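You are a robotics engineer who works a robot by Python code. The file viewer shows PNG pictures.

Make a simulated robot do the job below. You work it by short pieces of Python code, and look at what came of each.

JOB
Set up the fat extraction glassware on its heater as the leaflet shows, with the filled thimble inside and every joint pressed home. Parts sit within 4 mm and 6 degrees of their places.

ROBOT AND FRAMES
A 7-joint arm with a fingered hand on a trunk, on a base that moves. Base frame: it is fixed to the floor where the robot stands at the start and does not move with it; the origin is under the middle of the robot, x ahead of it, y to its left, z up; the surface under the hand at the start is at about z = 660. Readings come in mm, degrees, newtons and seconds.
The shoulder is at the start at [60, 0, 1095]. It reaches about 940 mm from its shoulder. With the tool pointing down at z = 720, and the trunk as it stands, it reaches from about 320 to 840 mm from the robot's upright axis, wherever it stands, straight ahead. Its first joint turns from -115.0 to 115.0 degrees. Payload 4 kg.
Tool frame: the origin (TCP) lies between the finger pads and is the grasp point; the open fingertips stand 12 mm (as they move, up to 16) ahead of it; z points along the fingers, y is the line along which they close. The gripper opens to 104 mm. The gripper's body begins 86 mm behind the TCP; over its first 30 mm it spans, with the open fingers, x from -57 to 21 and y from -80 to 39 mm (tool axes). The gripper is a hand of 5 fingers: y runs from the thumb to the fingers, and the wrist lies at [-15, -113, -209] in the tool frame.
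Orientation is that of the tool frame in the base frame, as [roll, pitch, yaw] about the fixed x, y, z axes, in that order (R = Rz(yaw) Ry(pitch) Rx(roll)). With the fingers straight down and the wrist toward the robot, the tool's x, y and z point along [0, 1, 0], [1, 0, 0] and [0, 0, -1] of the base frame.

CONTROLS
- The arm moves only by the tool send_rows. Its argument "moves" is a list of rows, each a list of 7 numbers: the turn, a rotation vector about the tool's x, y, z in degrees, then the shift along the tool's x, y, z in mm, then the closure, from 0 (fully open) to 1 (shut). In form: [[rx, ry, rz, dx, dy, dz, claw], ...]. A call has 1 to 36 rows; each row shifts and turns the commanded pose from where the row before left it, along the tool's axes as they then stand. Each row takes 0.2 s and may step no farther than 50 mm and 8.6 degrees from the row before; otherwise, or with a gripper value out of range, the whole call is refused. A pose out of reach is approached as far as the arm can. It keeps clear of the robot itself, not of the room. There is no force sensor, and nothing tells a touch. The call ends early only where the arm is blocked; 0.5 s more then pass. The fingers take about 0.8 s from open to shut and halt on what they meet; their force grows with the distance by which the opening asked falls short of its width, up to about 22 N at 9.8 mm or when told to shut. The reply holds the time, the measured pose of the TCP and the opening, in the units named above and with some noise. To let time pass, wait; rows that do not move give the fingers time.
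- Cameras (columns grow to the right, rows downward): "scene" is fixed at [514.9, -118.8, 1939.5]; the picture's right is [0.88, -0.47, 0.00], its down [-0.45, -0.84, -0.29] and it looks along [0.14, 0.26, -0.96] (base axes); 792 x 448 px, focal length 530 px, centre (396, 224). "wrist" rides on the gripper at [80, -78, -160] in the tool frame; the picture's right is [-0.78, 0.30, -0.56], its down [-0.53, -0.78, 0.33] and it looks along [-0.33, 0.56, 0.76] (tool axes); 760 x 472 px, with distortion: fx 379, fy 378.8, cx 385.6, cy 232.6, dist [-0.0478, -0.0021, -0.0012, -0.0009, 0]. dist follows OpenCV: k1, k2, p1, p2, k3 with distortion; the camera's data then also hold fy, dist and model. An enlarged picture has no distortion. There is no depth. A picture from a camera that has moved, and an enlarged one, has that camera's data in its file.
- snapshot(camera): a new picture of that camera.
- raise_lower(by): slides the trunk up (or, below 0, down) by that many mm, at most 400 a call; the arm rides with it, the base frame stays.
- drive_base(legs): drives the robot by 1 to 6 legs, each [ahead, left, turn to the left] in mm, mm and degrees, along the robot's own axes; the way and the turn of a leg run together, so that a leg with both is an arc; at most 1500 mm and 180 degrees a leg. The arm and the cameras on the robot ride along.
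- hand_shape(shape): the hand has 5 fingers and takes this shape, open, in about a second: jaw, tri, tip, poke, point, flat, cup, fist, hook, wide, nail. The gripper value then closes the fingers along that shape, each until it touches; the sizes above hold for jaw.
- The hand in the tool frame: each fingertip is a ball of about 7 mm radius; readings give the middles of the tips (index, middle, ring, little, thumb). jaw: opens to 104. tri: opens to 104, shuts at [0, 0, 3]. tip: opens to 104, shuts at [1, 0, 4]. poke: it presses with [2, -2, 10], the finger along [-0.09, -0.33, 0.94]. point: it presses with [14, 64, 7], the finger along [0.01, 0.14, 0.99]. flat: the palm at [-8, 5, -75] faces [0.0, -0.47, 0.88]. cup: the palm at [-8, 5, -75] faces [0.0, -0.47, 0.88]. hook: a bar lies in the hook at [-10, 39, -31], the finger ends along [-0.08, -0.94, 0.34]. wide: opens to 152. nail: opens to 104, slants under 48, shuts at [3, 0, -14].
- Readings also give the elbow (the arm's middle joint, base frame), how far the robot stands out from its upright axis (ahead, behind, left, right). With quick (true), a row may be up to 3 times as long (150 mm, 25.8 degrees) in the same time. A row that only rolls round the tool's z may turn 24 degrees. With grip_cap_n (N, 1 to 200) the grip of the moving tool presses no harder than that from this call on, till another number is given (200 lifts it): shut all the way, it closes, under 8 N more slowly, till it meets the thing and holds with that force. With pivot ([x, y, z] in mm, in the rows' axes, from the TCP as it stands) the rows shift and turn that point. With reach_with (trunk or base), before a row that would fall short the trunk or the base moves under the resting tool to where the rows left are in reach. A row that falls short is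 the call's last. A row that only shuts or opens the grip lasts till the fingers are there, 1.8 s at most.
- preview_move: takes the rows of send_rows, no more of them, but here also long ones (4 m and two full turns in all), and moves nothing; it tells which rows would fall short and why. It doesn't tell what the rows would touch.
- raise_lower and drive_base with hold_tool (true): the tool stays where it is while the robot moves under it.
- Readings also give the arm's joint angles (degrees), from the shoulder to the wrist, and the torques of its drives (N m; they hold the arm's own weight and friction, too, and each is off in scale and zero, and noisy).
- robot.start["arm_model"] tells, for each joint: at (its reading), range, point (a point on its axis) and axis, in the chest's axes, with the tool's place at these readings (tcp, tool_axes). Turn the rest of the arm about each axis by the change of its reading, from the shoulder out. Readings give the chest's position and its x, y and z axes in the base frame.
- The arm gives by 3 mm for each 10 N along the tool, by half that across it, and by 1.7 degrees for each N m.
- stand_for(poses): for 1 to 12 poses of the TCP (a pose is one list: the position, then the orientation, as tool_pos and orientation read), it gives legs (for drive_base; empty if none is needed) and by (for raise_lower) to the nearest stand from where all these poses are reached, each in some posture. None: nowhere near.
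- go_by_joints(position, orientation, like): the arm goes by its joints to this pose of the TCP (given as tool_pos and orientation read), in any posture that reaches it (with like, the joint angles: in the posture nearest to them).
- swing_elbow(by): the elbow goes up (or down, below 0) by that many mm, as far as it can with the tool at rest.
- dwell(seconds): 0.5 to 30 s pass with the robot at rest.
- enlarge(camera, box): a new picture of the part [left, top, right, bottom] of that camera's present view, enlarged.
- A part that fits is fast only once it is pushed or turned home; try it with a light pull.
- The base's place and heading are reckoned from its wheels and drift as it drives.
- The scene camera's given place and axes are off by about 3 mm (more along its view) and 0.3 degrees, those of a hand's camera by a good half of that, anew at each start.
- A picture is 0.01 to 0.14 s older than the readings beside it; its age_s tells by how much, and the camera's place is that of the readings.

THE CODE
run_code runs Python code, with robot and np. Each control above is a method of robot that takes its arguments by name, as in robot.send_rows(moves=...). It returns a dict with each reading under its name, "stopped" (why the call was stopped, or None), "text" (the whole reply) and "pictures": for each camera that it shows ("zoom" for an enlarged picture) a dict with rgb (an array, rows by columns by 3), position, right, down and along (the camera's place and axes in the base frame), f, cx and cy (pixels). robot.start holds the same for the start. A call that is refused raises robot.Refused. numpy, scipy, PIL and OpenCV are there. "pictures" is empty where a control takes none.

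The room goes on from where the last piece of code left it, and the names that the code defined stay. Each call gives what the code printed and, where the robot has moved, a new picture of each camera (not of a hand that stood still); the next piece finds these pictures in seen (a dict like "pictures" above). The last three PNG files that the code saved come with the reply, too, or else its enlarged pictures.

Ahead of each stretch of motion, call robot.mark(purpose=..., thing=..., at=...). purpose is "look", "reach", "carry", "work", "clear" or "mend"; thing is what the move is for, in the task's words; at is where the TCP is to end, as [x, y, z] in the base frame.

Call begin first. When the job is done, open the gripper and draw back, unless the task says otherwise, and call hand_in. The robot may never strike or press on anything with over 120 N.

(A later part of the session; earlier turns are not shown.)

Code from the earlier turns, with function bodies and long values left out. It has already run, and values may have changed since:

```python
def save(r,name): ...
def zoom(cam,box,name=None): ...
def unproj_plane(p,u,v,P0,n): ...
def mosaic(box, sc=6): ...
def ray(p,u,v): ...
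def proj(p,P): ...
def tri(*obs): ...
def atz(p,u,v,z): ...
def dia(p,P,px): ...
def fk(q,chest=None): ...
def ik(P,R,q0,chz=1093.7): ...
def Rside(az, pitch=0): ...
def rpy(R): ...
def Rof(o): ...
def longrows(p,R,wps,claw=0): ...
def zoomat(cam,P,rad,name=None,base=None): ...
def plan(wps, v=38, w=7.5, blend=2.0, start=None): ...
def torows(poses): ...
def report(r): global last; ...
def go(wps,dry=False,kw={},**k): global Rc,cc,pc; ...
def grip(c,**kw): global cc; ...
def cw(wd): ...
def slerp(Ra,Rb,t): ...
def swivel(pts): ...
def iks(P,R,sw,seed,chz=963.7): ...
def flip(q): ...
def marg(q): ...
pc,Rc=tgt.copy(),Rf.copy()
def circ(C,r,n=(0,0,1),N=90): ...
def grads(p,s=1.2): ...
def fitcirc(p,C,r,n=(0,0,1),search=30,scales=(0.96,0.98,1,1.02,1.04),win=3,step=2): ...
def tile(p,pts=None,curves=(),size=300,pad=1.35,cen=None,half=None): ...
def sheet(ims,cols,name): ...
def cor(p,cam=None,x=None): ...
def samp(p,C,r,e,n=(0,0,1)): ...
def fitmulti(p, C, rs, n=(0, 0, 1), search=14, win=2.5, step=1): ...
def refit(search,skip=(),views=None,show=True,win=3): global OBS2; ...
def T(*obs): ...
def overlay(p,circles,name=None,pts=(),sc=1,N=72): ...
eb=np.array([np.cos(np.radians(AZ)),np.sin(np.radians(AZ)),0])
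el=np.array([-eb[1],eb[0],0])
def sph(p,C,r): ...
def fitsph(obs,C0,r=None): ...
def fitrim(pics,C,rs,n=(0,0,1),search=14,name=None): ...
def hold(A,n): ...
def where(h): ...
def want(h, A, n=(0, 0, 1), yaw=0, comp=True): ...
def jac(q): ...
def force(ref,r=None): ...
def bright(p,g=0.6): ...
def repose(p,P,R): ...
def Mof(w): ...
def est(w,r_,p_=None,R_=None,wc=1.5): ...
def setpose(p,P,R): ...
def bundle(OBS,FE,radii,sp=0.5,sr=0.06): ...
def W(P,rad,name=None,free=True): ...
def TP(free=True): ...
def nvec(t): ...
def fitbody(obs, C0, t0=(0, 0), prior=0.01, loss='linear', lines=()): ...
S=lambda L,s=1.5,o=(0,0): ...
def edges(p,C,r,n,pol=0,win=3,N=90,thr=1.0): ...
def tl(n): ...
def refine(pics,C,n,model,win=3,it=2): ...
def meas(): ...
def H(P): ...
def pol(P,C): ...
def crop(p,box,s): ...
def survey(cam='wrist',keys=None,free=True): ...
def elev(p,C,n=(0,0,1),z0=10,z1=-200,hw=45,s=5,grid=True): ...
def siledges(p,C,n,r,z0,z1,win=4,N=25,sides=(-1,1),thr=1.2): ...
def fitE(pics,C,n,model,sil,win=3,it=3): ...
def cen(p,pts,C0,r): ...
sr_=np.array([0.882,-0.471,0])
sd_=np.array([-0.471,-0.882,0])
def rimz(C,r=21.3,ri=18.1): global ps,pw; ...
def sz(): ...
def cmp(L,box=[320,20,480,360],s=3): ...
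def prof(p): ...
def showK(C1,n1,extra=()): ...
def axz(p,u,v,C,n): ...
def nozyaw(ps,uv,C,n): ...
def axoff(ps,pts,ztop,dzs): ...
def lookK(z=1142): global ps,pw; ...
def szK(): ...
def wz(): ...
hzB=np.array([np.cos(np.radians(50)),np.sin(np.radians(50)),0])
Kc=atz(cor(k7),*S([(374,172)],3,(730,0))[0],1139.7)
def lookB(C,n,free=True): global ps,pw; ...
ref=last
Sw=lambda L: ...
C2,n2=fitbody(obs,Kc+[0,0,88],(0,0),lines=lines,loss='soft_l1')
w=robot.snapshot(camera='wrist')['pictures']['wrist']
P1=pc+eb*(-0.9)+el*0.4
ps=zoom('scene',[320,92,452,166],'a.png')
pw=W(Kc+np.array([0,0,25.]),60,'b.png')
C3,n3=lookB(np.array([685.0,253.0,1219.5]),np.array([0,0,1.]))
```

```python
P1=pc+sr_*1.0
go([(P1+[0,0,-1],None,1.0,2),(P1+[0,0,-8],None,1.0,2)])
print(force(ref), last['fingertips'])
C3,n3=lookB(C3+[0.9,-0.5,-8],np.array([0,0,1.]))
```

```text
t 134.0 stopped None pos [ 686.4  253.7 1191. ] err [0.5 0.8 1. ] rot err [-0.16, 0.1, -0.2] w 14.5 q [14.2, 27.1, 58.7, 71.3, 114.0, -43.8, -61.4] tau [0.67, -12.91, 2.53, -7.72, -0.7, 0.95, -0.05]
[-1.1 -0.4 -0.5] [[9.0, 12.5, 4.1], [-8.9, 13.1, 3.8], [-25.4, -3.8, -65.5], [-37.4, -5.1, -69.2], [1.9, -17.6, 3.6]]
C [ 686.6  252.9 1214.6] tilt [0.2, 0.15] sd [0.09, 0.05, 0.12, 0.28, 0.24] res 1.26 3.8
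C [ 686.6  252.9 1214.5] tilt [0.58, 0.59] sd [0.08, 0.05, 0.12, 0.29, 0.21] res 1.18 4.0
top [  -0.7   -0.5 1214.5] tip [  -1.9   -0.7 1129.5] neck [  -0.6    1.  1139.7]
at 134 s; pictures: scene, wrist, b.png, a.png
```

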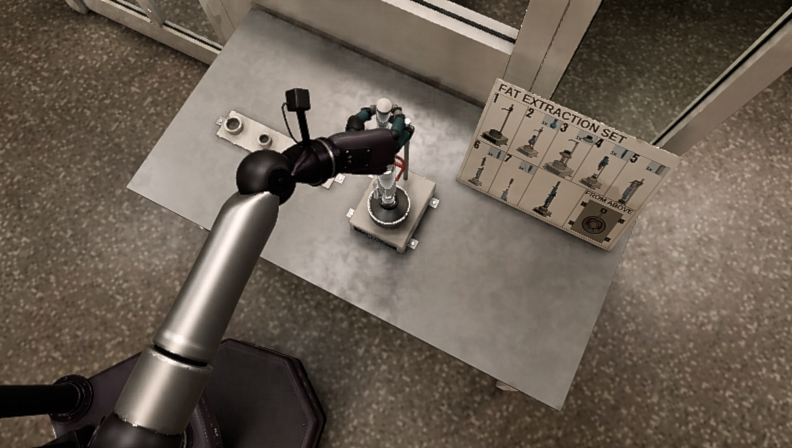

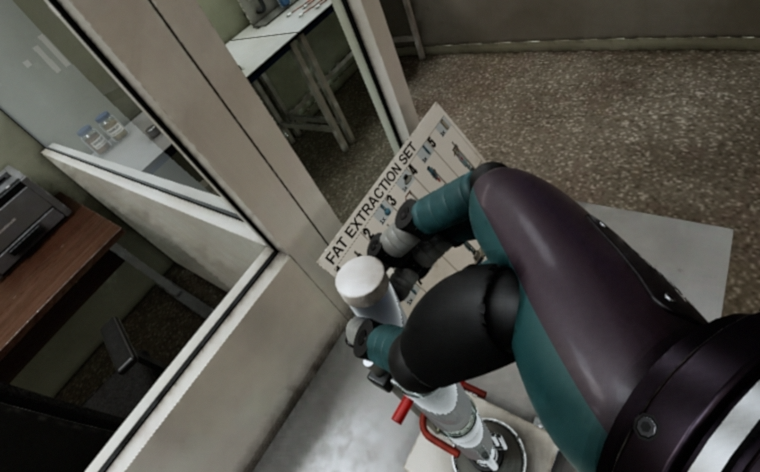

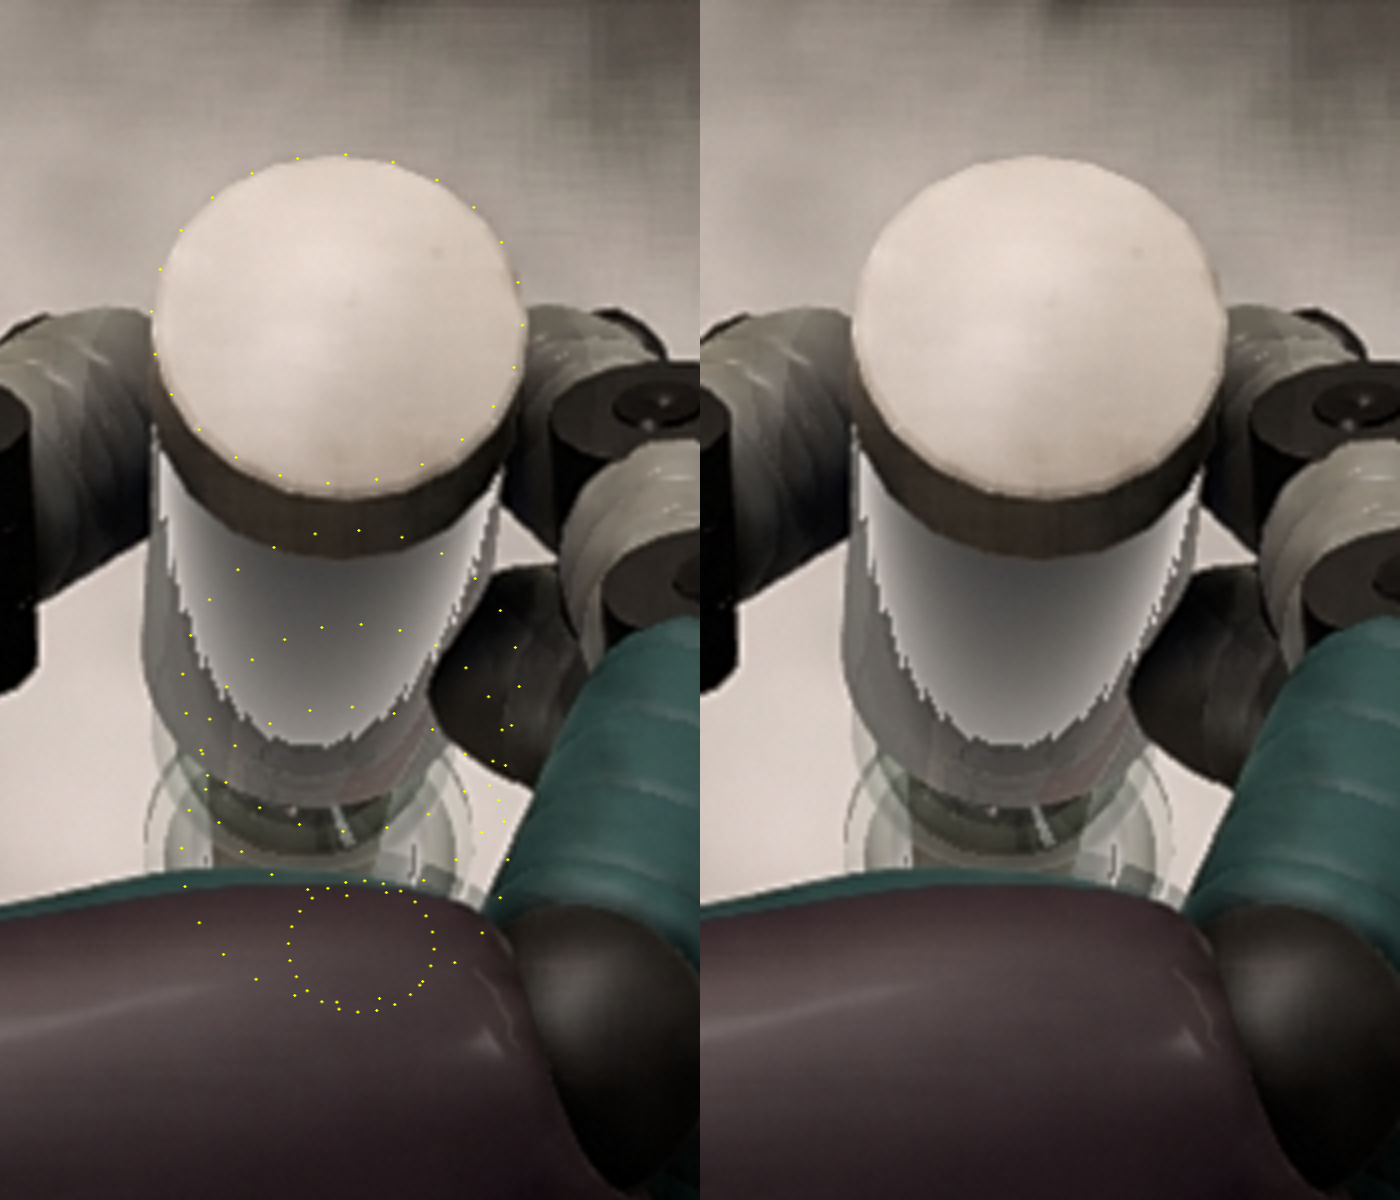

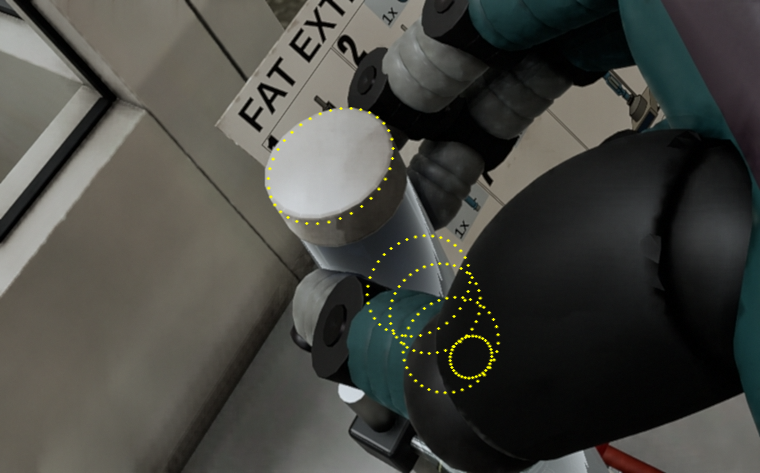

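```python
save(crop(pw,[230,80,470,320],4),'a.png')
```

```text
at 134 s; pictures: a.png
```

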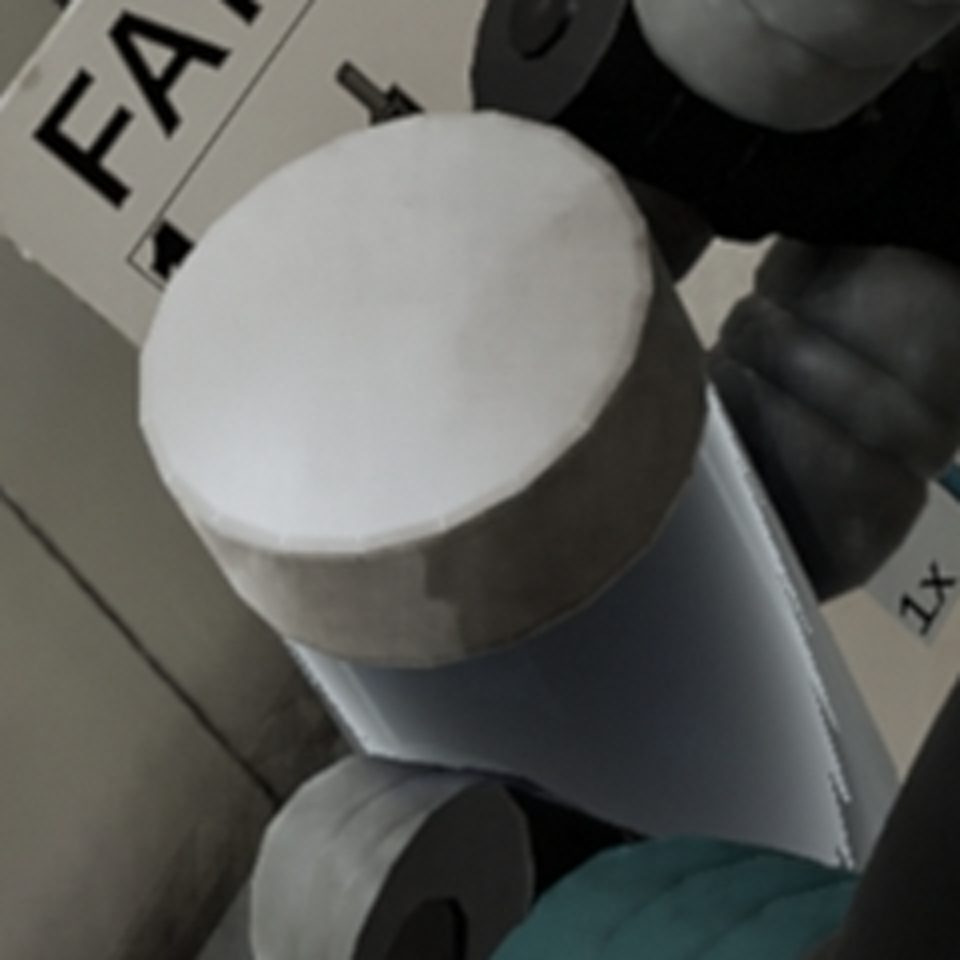

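```python
wt=S([(140,410),(142,350),(190,255),(280,172),(370,128),(490,111),(555,128),(620,175),(652,250),(636,345),(588,430),(490,512),(370,555),(275,555),(200,520)],4,(920,320))
wb=S([(283,636),(340,660),(420,668),(510,645),(590,602),(650,548),(695,470),(708,400)],4,(920,320))
wl=S([(285,642),(320,695),(355,748),(712,385),(770,505),(825,615),(895,770)],4,(920,320))
st=S([(153,325),(180,235),(240,180),(340,156),(440,183),(500,240),(527,325),(500,415),(430,478),(340,499),(250,478),(180,415)],4,(1200,0))
sb=S([(190,487),(260,543),(340,559),(420,542),(490,482)],4,(1200,0))
sl=S([(152,430),(146,560),(142,650),(502,470),(496,545)],4,(1200,0))
s47=S([(180,742),(240,790),(310,807),(380,793),(430,752)],4,(1200,0))
C3,n3=fitbody([(pw,11.8,0,wt),(pw,11.8,-8,wb),(ps,11.8,0,st),(ps,11.8,-8,sb),(ps,11.3,-47,s47)],C3,(3,-3),lines=[(pw,11.3,wl),(ps,11.3,sl)])
cs=[(C3,11.8,n3),(C3-n3*47,11.3,n3),(C3-n3*58,10.3,n3),(C3-n3*85,5.1,n3),(Kc,11.3)]
save(np.hstack([overlay(ps,cs,sc=4,N=24)[0:1200,1200:1900],crop(ps,[300,0,475,300],4)]),'b.png');overlay(pw,cs,'a.png',N=36)
print('top',H(C3),'tip',H(C3-n3*85),'neck',H(Kc), 'tilt sr,sd',np.degrees(n3@sr_),np.degrees(n3@sd_))
```

```text
C [ 686.7  252.8 1214.6] tilt [2.37, -3.78] sd [0.1, 0.06, 0.14, 0.2, 0.14] res 1.06 3.3
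top [  -0.6   -0.7 1214.6] tip [  -0.3    5.9 1129.9] neck [  -0.6    1.  1139.7] tilt sr,sd 3.859943921677149 2.2116241020593734
at 134 s; pictures: b.png, a.png
```

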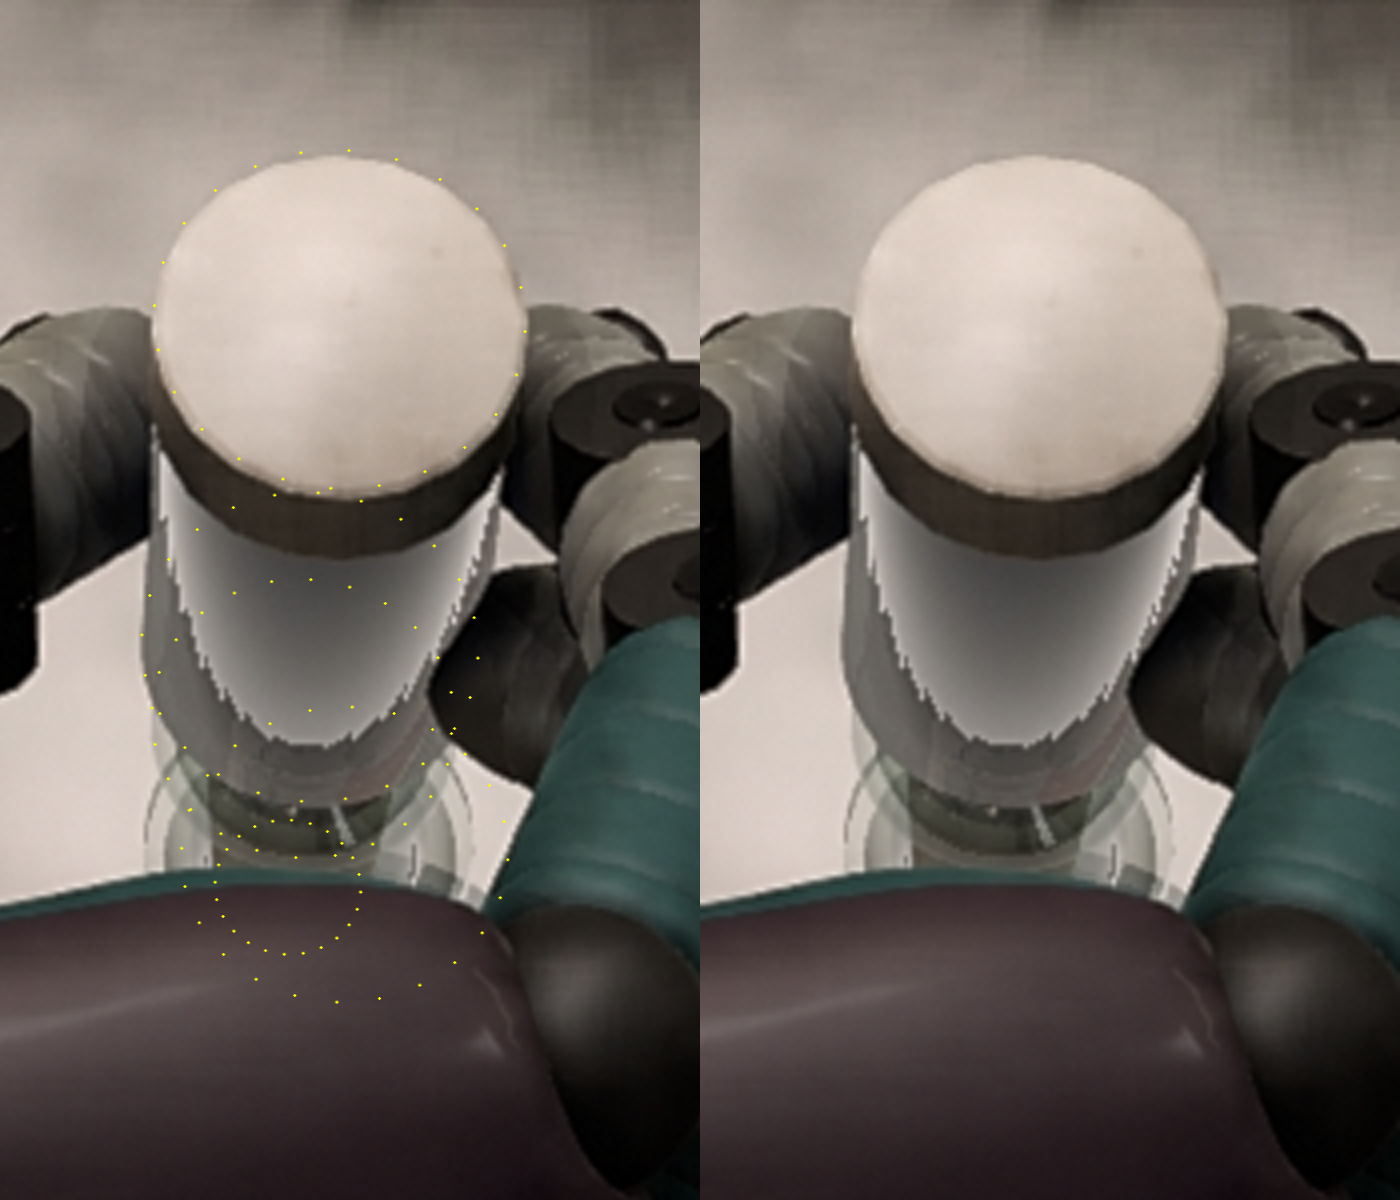

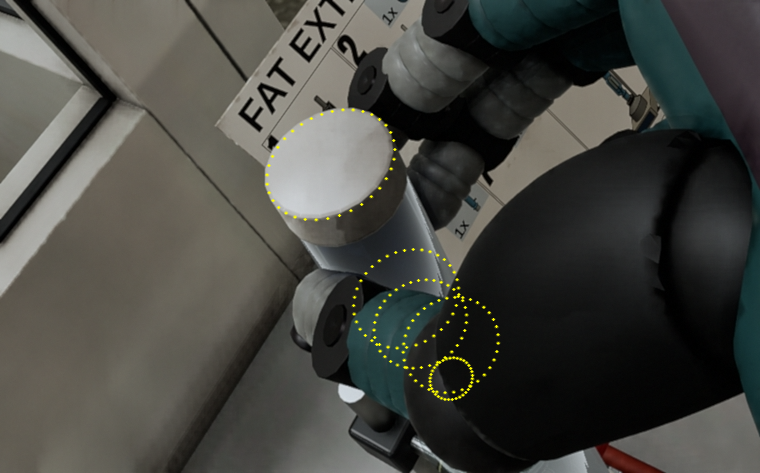

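```python
FREE=True
hB=hold(C3,n3)
P1,R1=want(hB,[Kc[0],Kc[1],1212.0],(0,0,1))
print(P1,pc)
go([(P1,R1,1.0,2),(P1+[0,0,-9],R1,1.0,2.5)],w=1.5)
print(force(ref), last['fingertips'])
C3,n3=lookB(np.array([Kc[0],Kc[1],1203.]),np.array([0,0,1.]))
```

```text
[ 685.9  252.7 1187.4] [ 685.9  252.9 1190. ]
t 135.9 stopped None pos [ 686.7  252.1 1180.1] err [ 0.8 -0.6  1.7] rot err [-0.06, 0.09, -0.3] w 14.5 q [12.8, 26.3, 56.3, 73.9, 109.3, -42.4, -59.0] tau [0.79, -12.58, 2.35, -7.81, -0.73, 0.81, -0.06]
[-1.2 -0.  -0.3] [[9.0, 12.5, 4.1], [-9.4, 13.8, 3.0], [-25.4, -3.8, -65.5], [-37.4, -5.1, -69.2], [1.9, -17.6, 3.6]]
C [ 685.5  252.8 1204.8] tilt [0.46, -0.43] sd [0.06, 0.04, 0.08, 0.16, 0.15] res 0.77 3.9
C [ 685.4  252.8 1204.8] tilt [0.42, -0.57] sd [0.06, 0.04, 0.07, 0.15, 0.15] res 0.72 2.7
top [  -1.7    0.1 1204.8] tip [  -1.7    1.2 1119.8] neck [  -0.6    1.  1139.7]
at 136 s; pictures: scene, wrist, b.png, a.png
```

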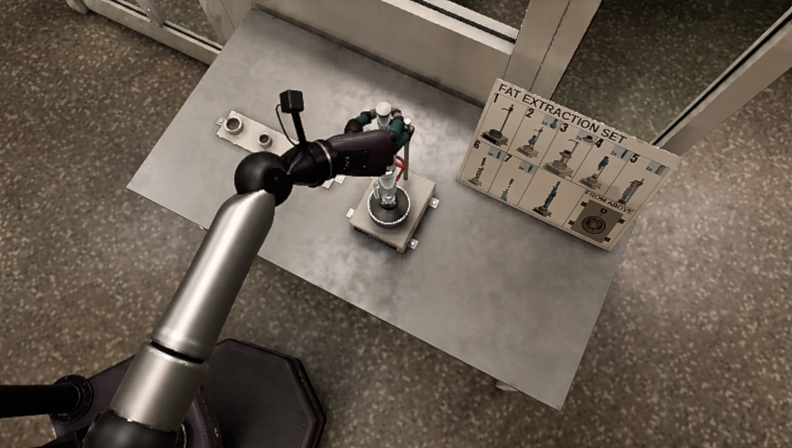

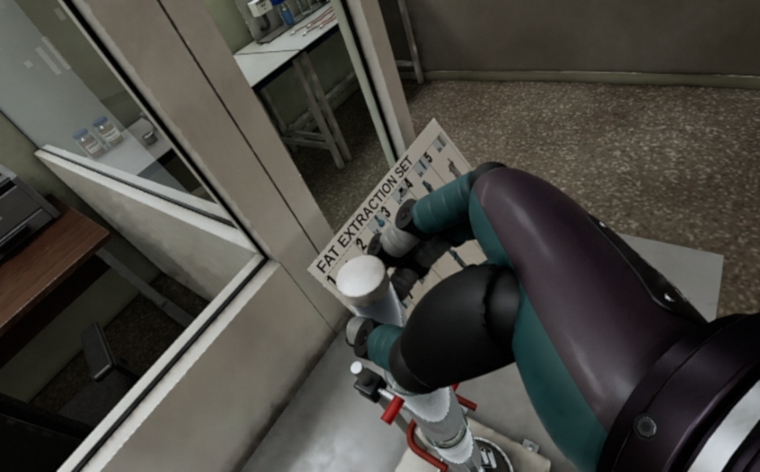

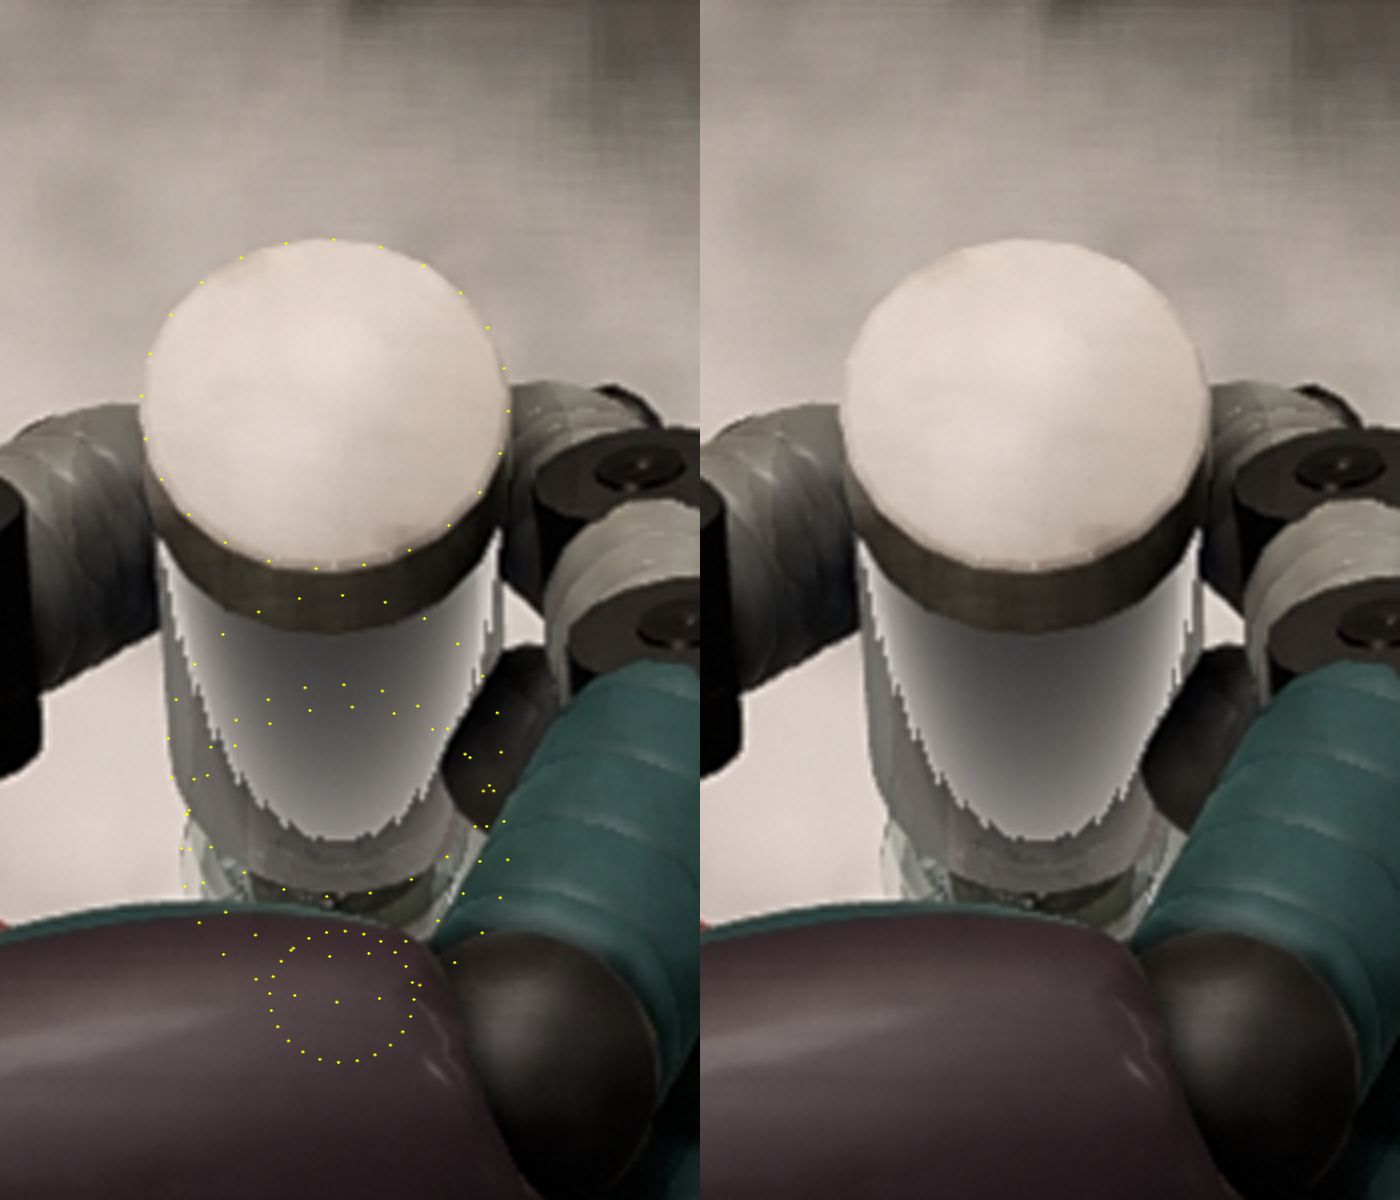

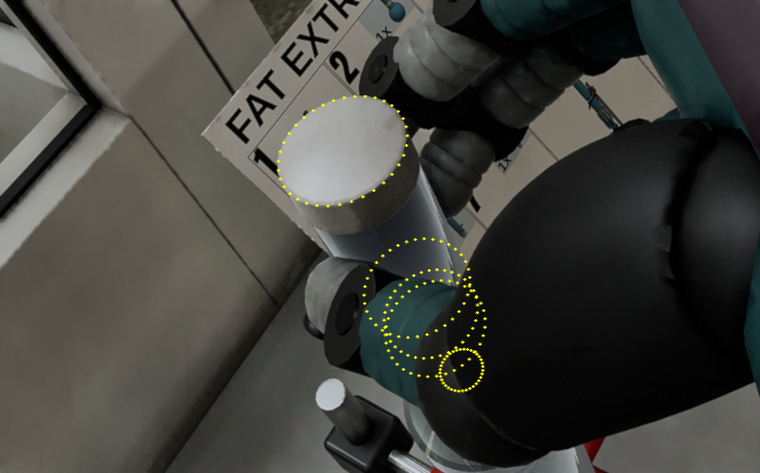

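```python
ref=last
robot.mark(purpose='work',thing='drying tube',at=[686.5,253,1170])
P0=pc.copy()
go([(P0+[0.3,0.5,-11],None,1.0,2.5)])
FREE=False
print(force(ref), last['fingertips'])
C4,n4=lookB(np.array([Kc[0],Kc[1],1200.]),np.array([0,0,1.]),free=False)
```

```text
t 137.5 stopped None pos [ 685.6  253.1 1174.7] err [-0.6 -0.1  7.3] rot err [0.12, -0.18, -0.16] w 14.2 q [12.8, 26.2, 55.8, 75.0, 108.1, -41.4, -57.4] tau [0.99, -6.64, 0.57, -2.08, 0.33, -0.95, -0.44]
[ 2.6  1.6 11.1] [[9.0, 12.5, 4.1], [-7.2, 13.5, 3.8], [-25.4, -3.8, -65.5], [-37.4, -5.1, -69.2], [2.6, -16.2, 3.4]]
C [ 685.   253.7 1199.8] tilt [-0.13, -0.0] sd [0.05, 0.04, 0.07, 0.14, 0.12] res 0.61 3.1
C [ 685.   253.7 1199.8] tilt [-0.17, 0.01] sd [0.06, 0.04, 0.07, 0.14, 0.12] res 0.56 2.9
top [  -1.5    1.1 1199.8] tip [  -1.4    1.  1114.8] neck [  -0.6    1.  1139.7]
at 137 s; pictures: scene, wrist, b.png, a.png
```

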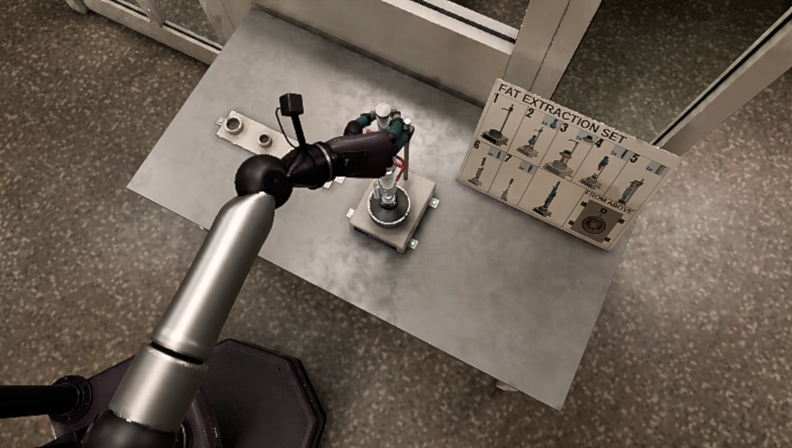

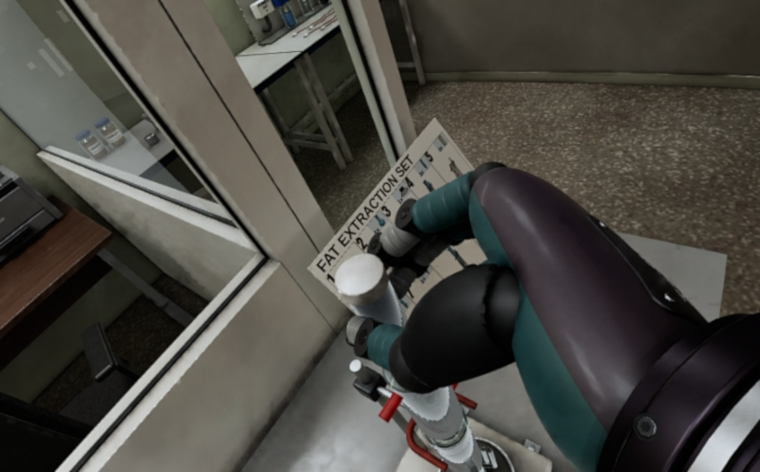

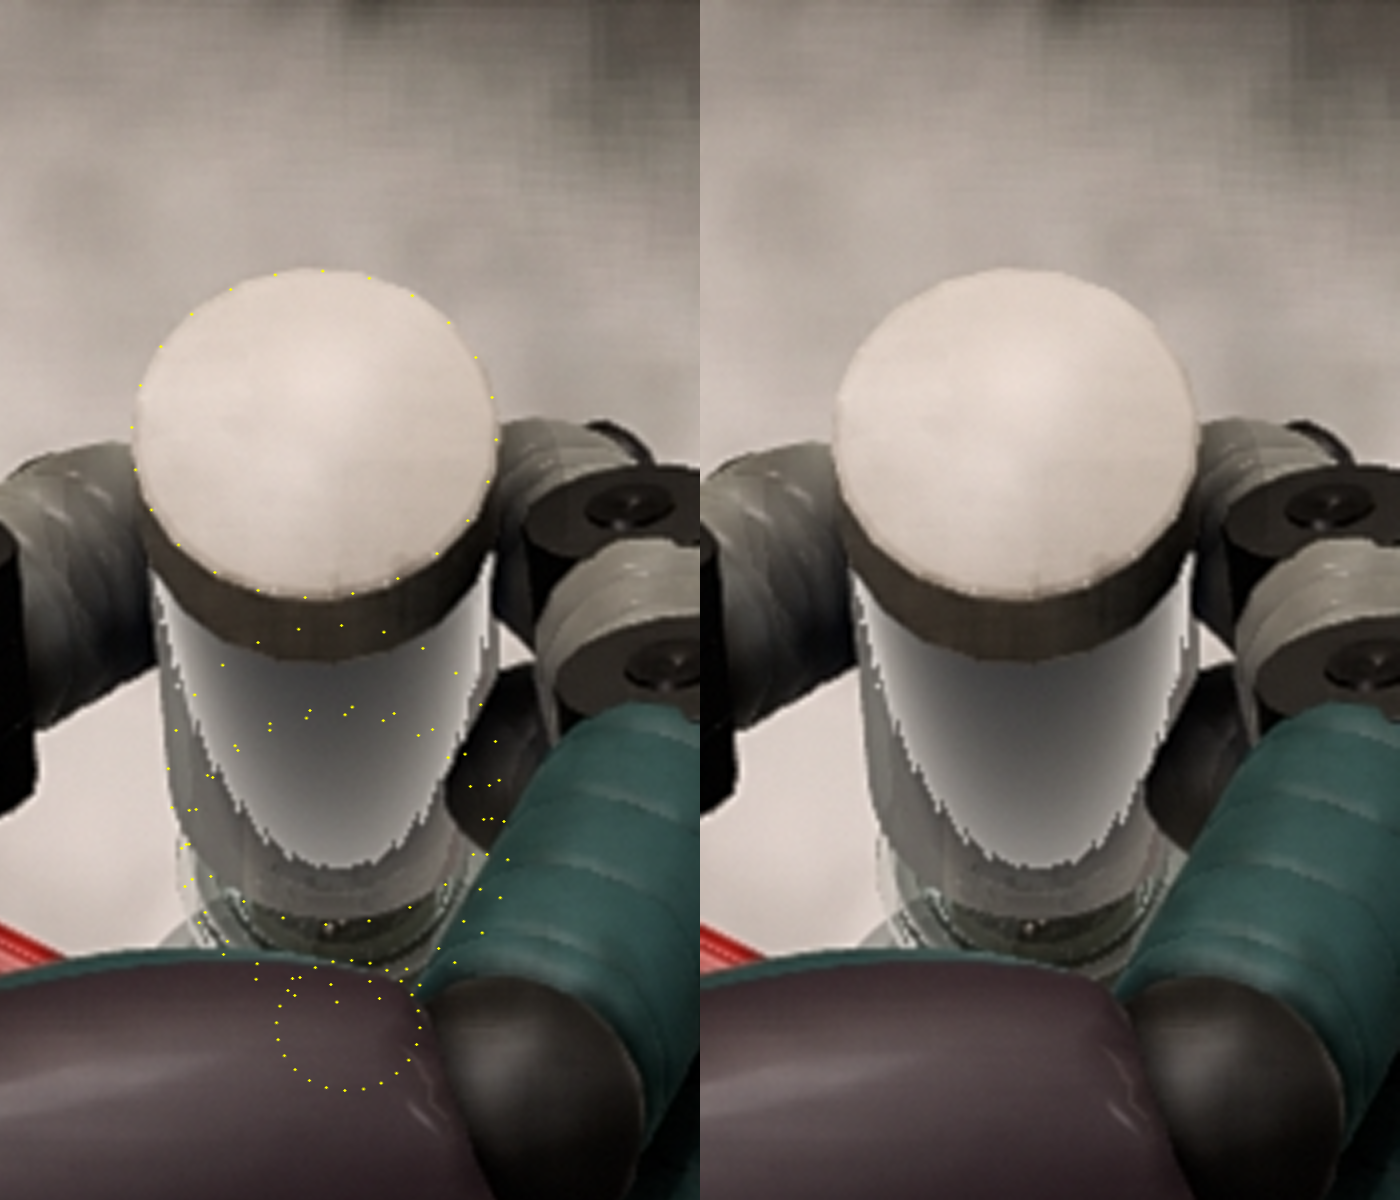

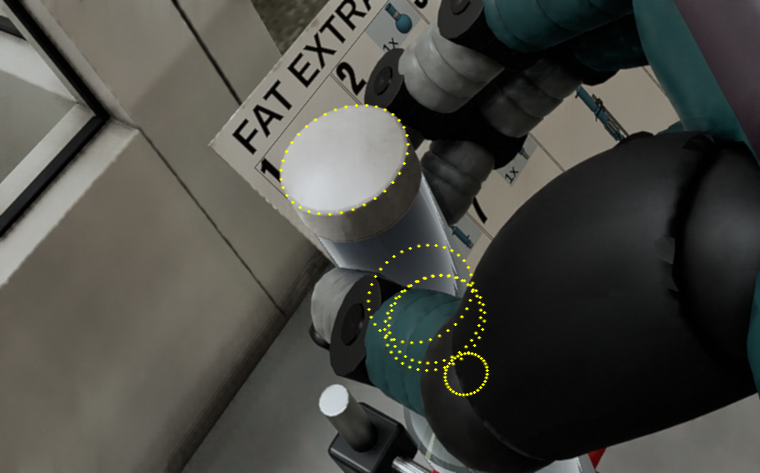

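```python
go([(pc+eb*0.8+[0,0,-9],None,1.0,3)])
print(force(ref), last['fingertips'])
C5,n5=lookB(np.array([Kc[0],Kc[1],1200.]),np.array([0,0,1.]),free=False)
```

```text
t 138.8 stopped None pos [ 685.   253.5 1171. ] err [-1.9 -0.2 12.6] rot err [0.11, -0.88, 0.02] w 15.7 q [12.8, 26.1, 55.3, 76.0, 106.9, -40.1, -55.9] tau [-0.23, -1.06, -0.93, 2.14, 1.19, -2.14, -0.71]
[ 2.9  1.5 20.5] [[10.2, 15.2, 3.7], [-6.7, 15.4, 2.6], [-25.4, -3.8, -65.5], [-37.4, -5.1, -69.2], [4.6, -14.7, 1.6]]
C [ 685.2  254.5 1199. ] tilt [-0.12, 0.07] sd [0.05, 0.03, 0.07, 0.13, 0.12] res 0.57 3.0
C [ 685.2  254.5 1199. ] tilt [-0.13, 0.03] sd [0.05, 0.03, 0.07, 0.13, 0.14] res 0.54 3.0
top [  -0.9    1.6 1199. ] tip [  -0.8    1.4 1114. ] neck [  -0.6    1.  1139.7]
at 139 s; pictures: scene, wrist, b.png, a.png
```

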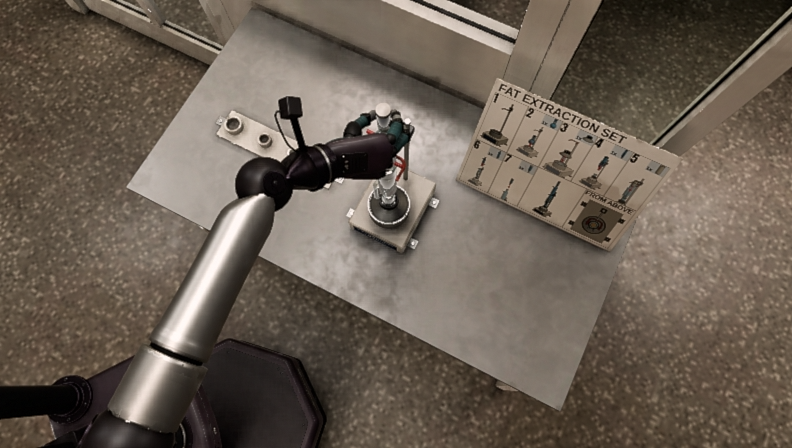

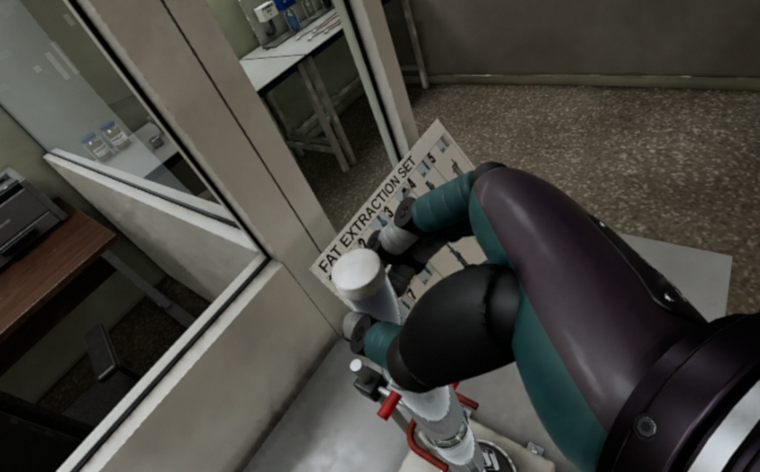

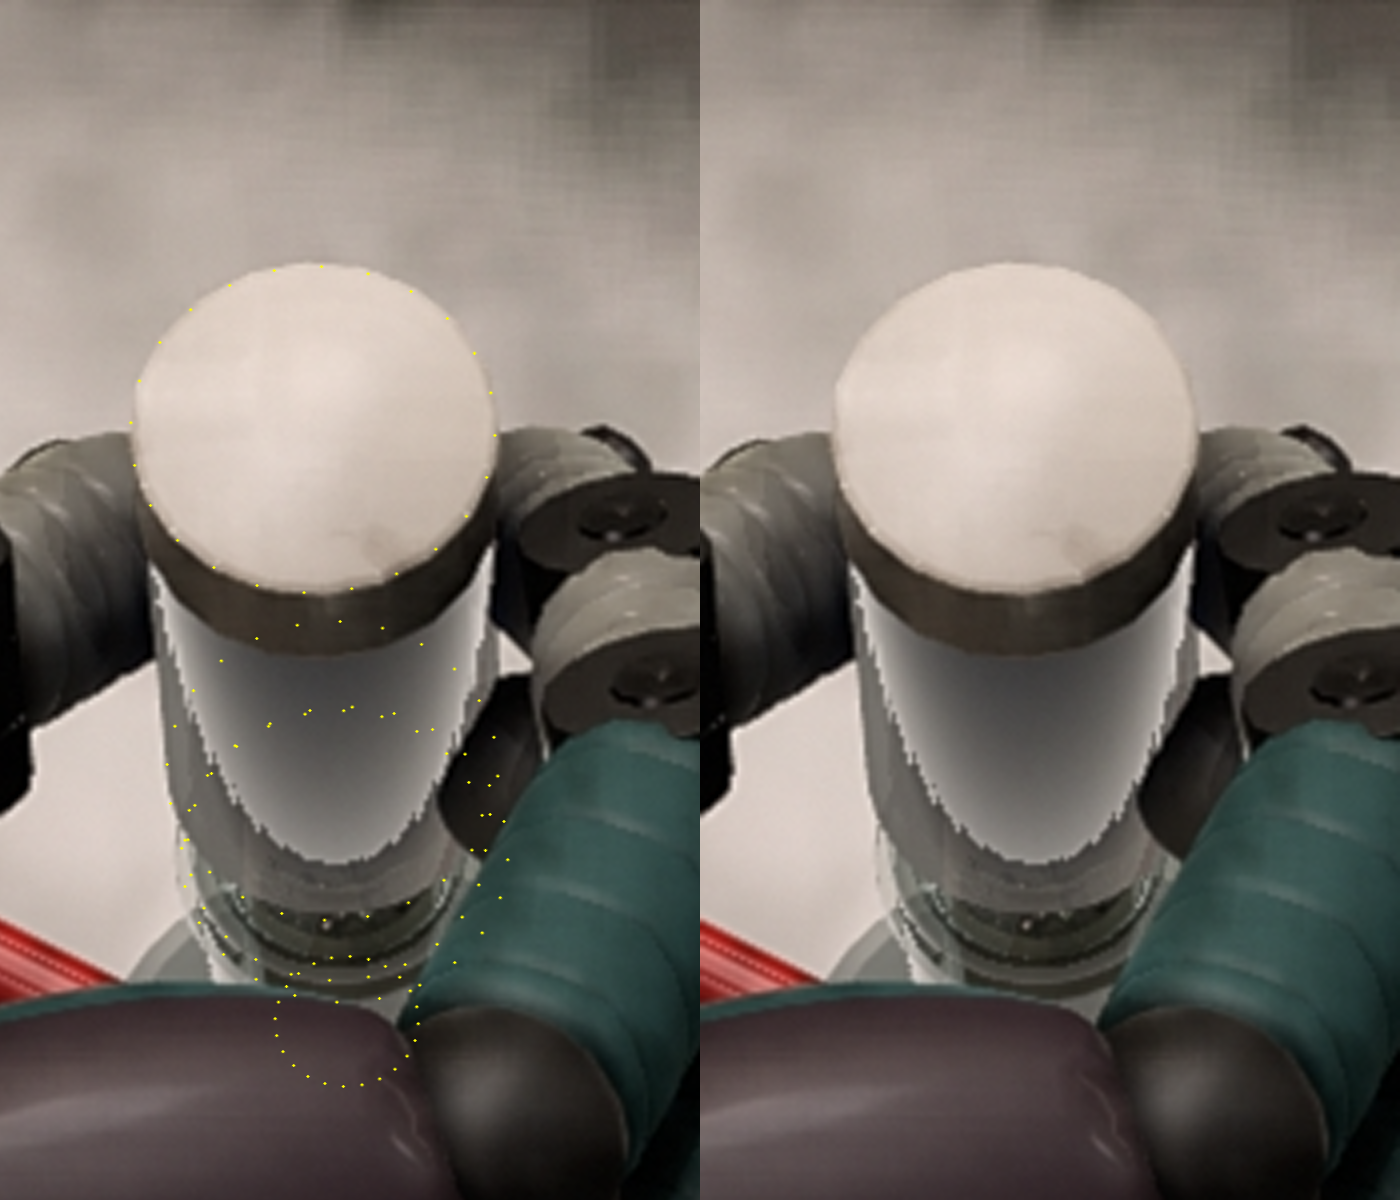

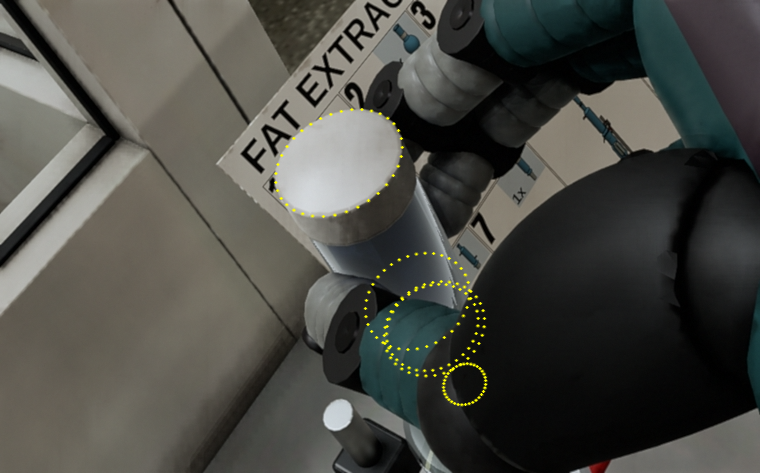

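```python
go([(pc+[0,0,-4],None,1.0,2)])
print(force(ref), last['fingertips'])
C6,n6=lookB(np.array([Kc[0],Kc[1],1199.5]),np.array([0,0,1.]),free=False)
kp=zoom('scene',[330,130,450,240])
```

```text
t 139.6 stopped None pos [ 683.7  252.9 1170.4] err [-3.2 -0.8 16. ] rot err [0.18, -1.14, 0.28] w 15.7 q [12.8, 26.0, 55.1, 76.6, 106.3, -39.6, -55.2] tau [0.76, 0.41, -1.47, 4.19, 1.47, -2.58, -0.84]
[ 3.8  2.4 23.6] [[10.4, 13.7, 4.1], [-6.7, 15.4, 2.6], [-25.4, -3.8, -65.5], [-37.4, -5.1, -69.2], [6.7, -14.7, 2.1]]
C [ 685.1  254.2 1199.6] tilt [-0.29, -0.1] sd [0.07, 0.04, 0.1, 0.16, 0.14] res 0.88 3.2
C [ 685.1  254.2 1199.6] tilt [-0.28, -0.13] sd [0.07, 0.04, 0.09, 0.16, 0.13] res 0.87 2.8
top [  -1.2    1.4 1199.6] tip [  -0.8    1.3 1114.6] neck [  -0.6    1.  1139.7]
at 140 s; pictures: scene, wrist, b.png, a.png
```

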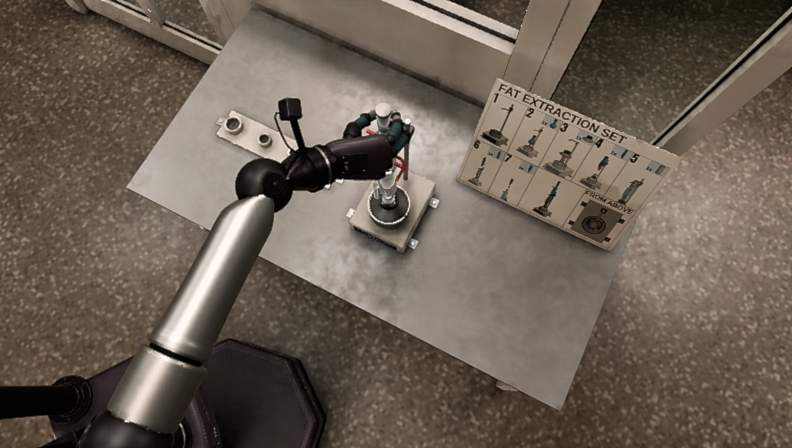

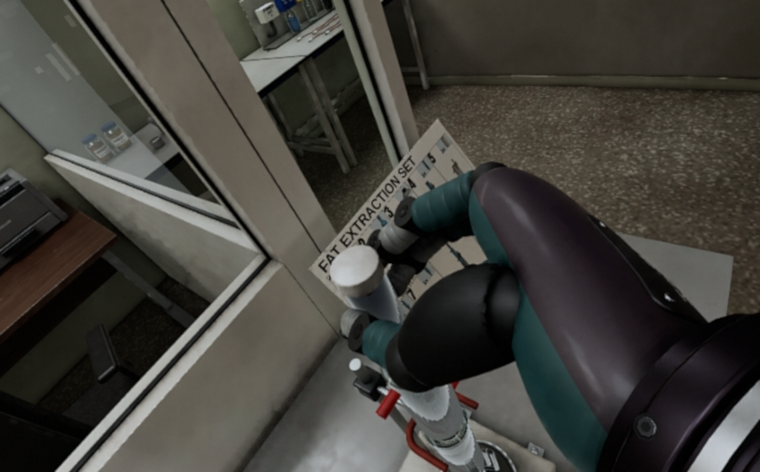

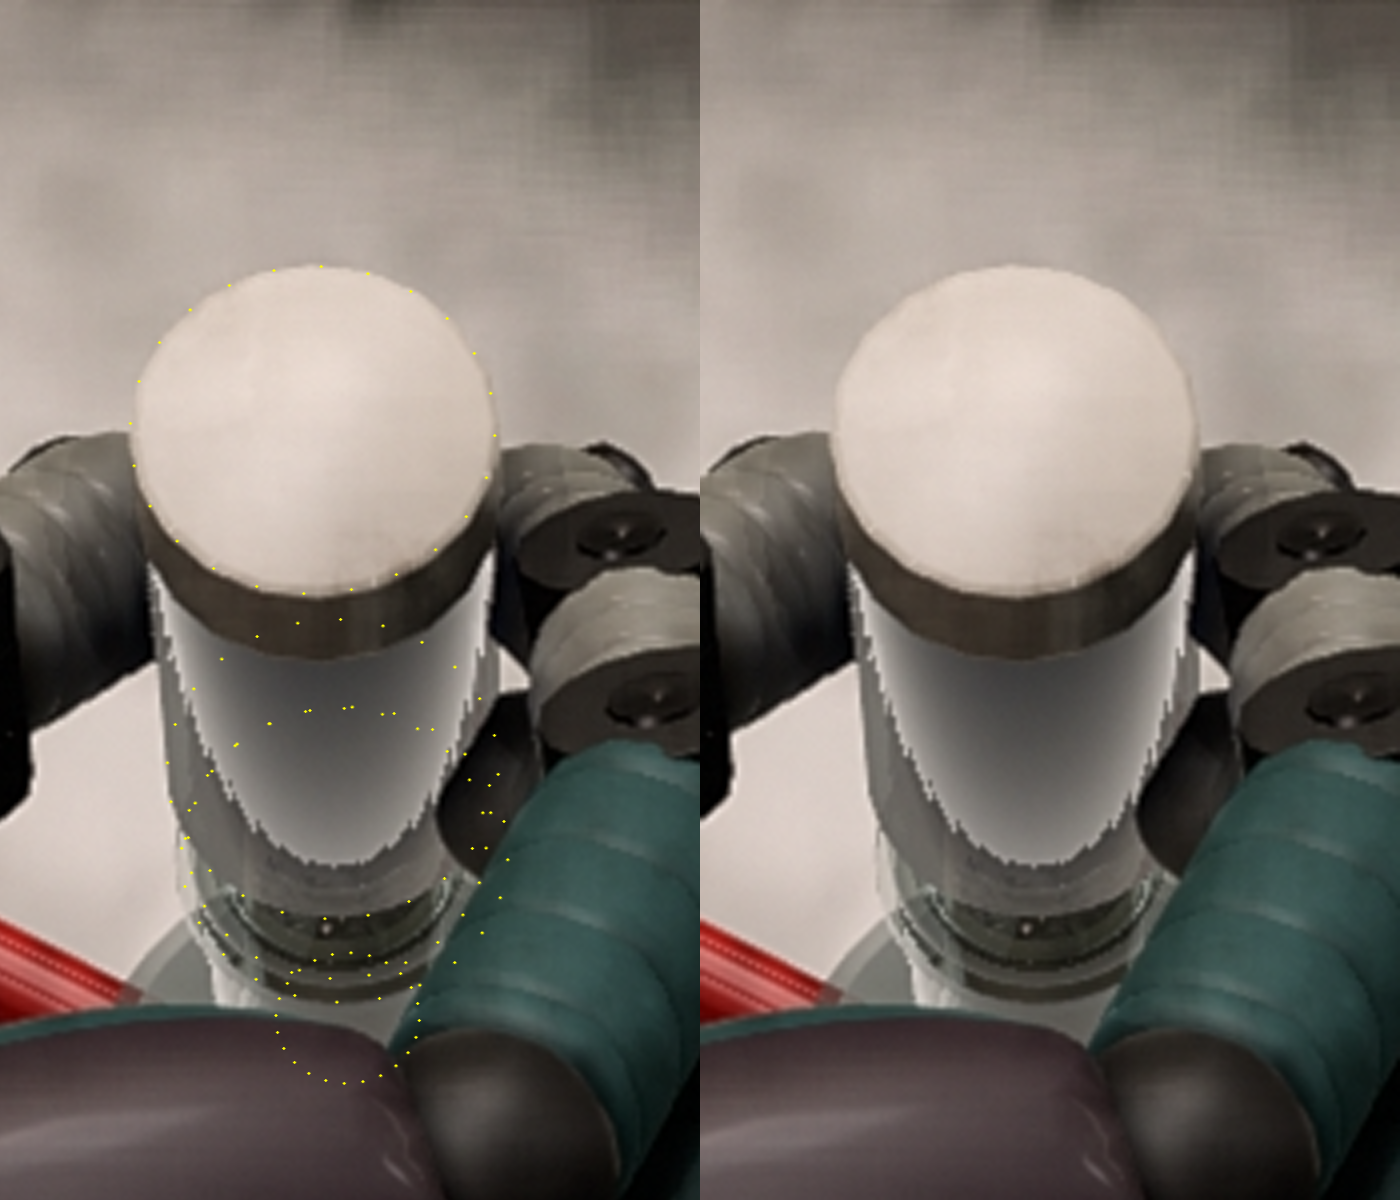

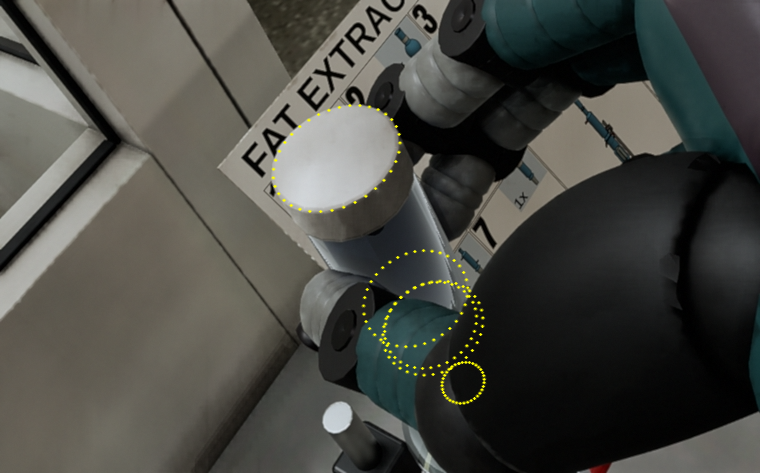

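```python
print(pc)
Ppress=pc.copy()
go([(np.array([pc[0],pc[1],1175.5])-hzB*1.2,None,1.0,4)])
print(force(ref), last['fingertips'])
FREE=True
C7,n7=lookB(np.array([Kc[0],Kc[1],1201.5]),np.array([0,0,1.]),free=False)
kq=zoom('scene',[330,130,450,240])
cmp([kp,kq],[150,0,480,448],2)
```

```text
[ 686.9  253.7 1154.4]
t 141.5 stopped None pos [ 687.5  253.7 1174. ] err [ 1.4  0.9 -1.5] rot err [-0.08, 0.4, -0.08] w 15.3 q [12.9, 26.5, 56.2, 74.4, 108.9, -42.0, -58.7] tau [0.21, -14.69, 3.55, -10.06, -0.92, 1.16, 0.06]
[ 1.9  0.4 -3.9] [[9.9, 14.2, 4.5], [-8.1, 14.7, 3.5], [-25.4, -3.8, -65.5], [-37.4, -5.1, -69.2], [3.7, -15.3, 3.1]]
C [ 688.5  254.8 1202.1] tilt [0.22, 0.15] sd [0.08, 0.03, 0.1, 0.15, 0.12] res 0.62 4.1
C [ 688.4  254.9 1202.3] tilt [0.09, 0.22] sd [0.08, 0.03, 0.09, 0.14, 0.12] res 0.54 3.2
top [   1.9    0.1 1202.3] tip [   1.6   -0.1 1117.3] neck [  -0.6    1.  1139.7]
at 142 s; pictures: scene, wrist, a.png, b.png
```

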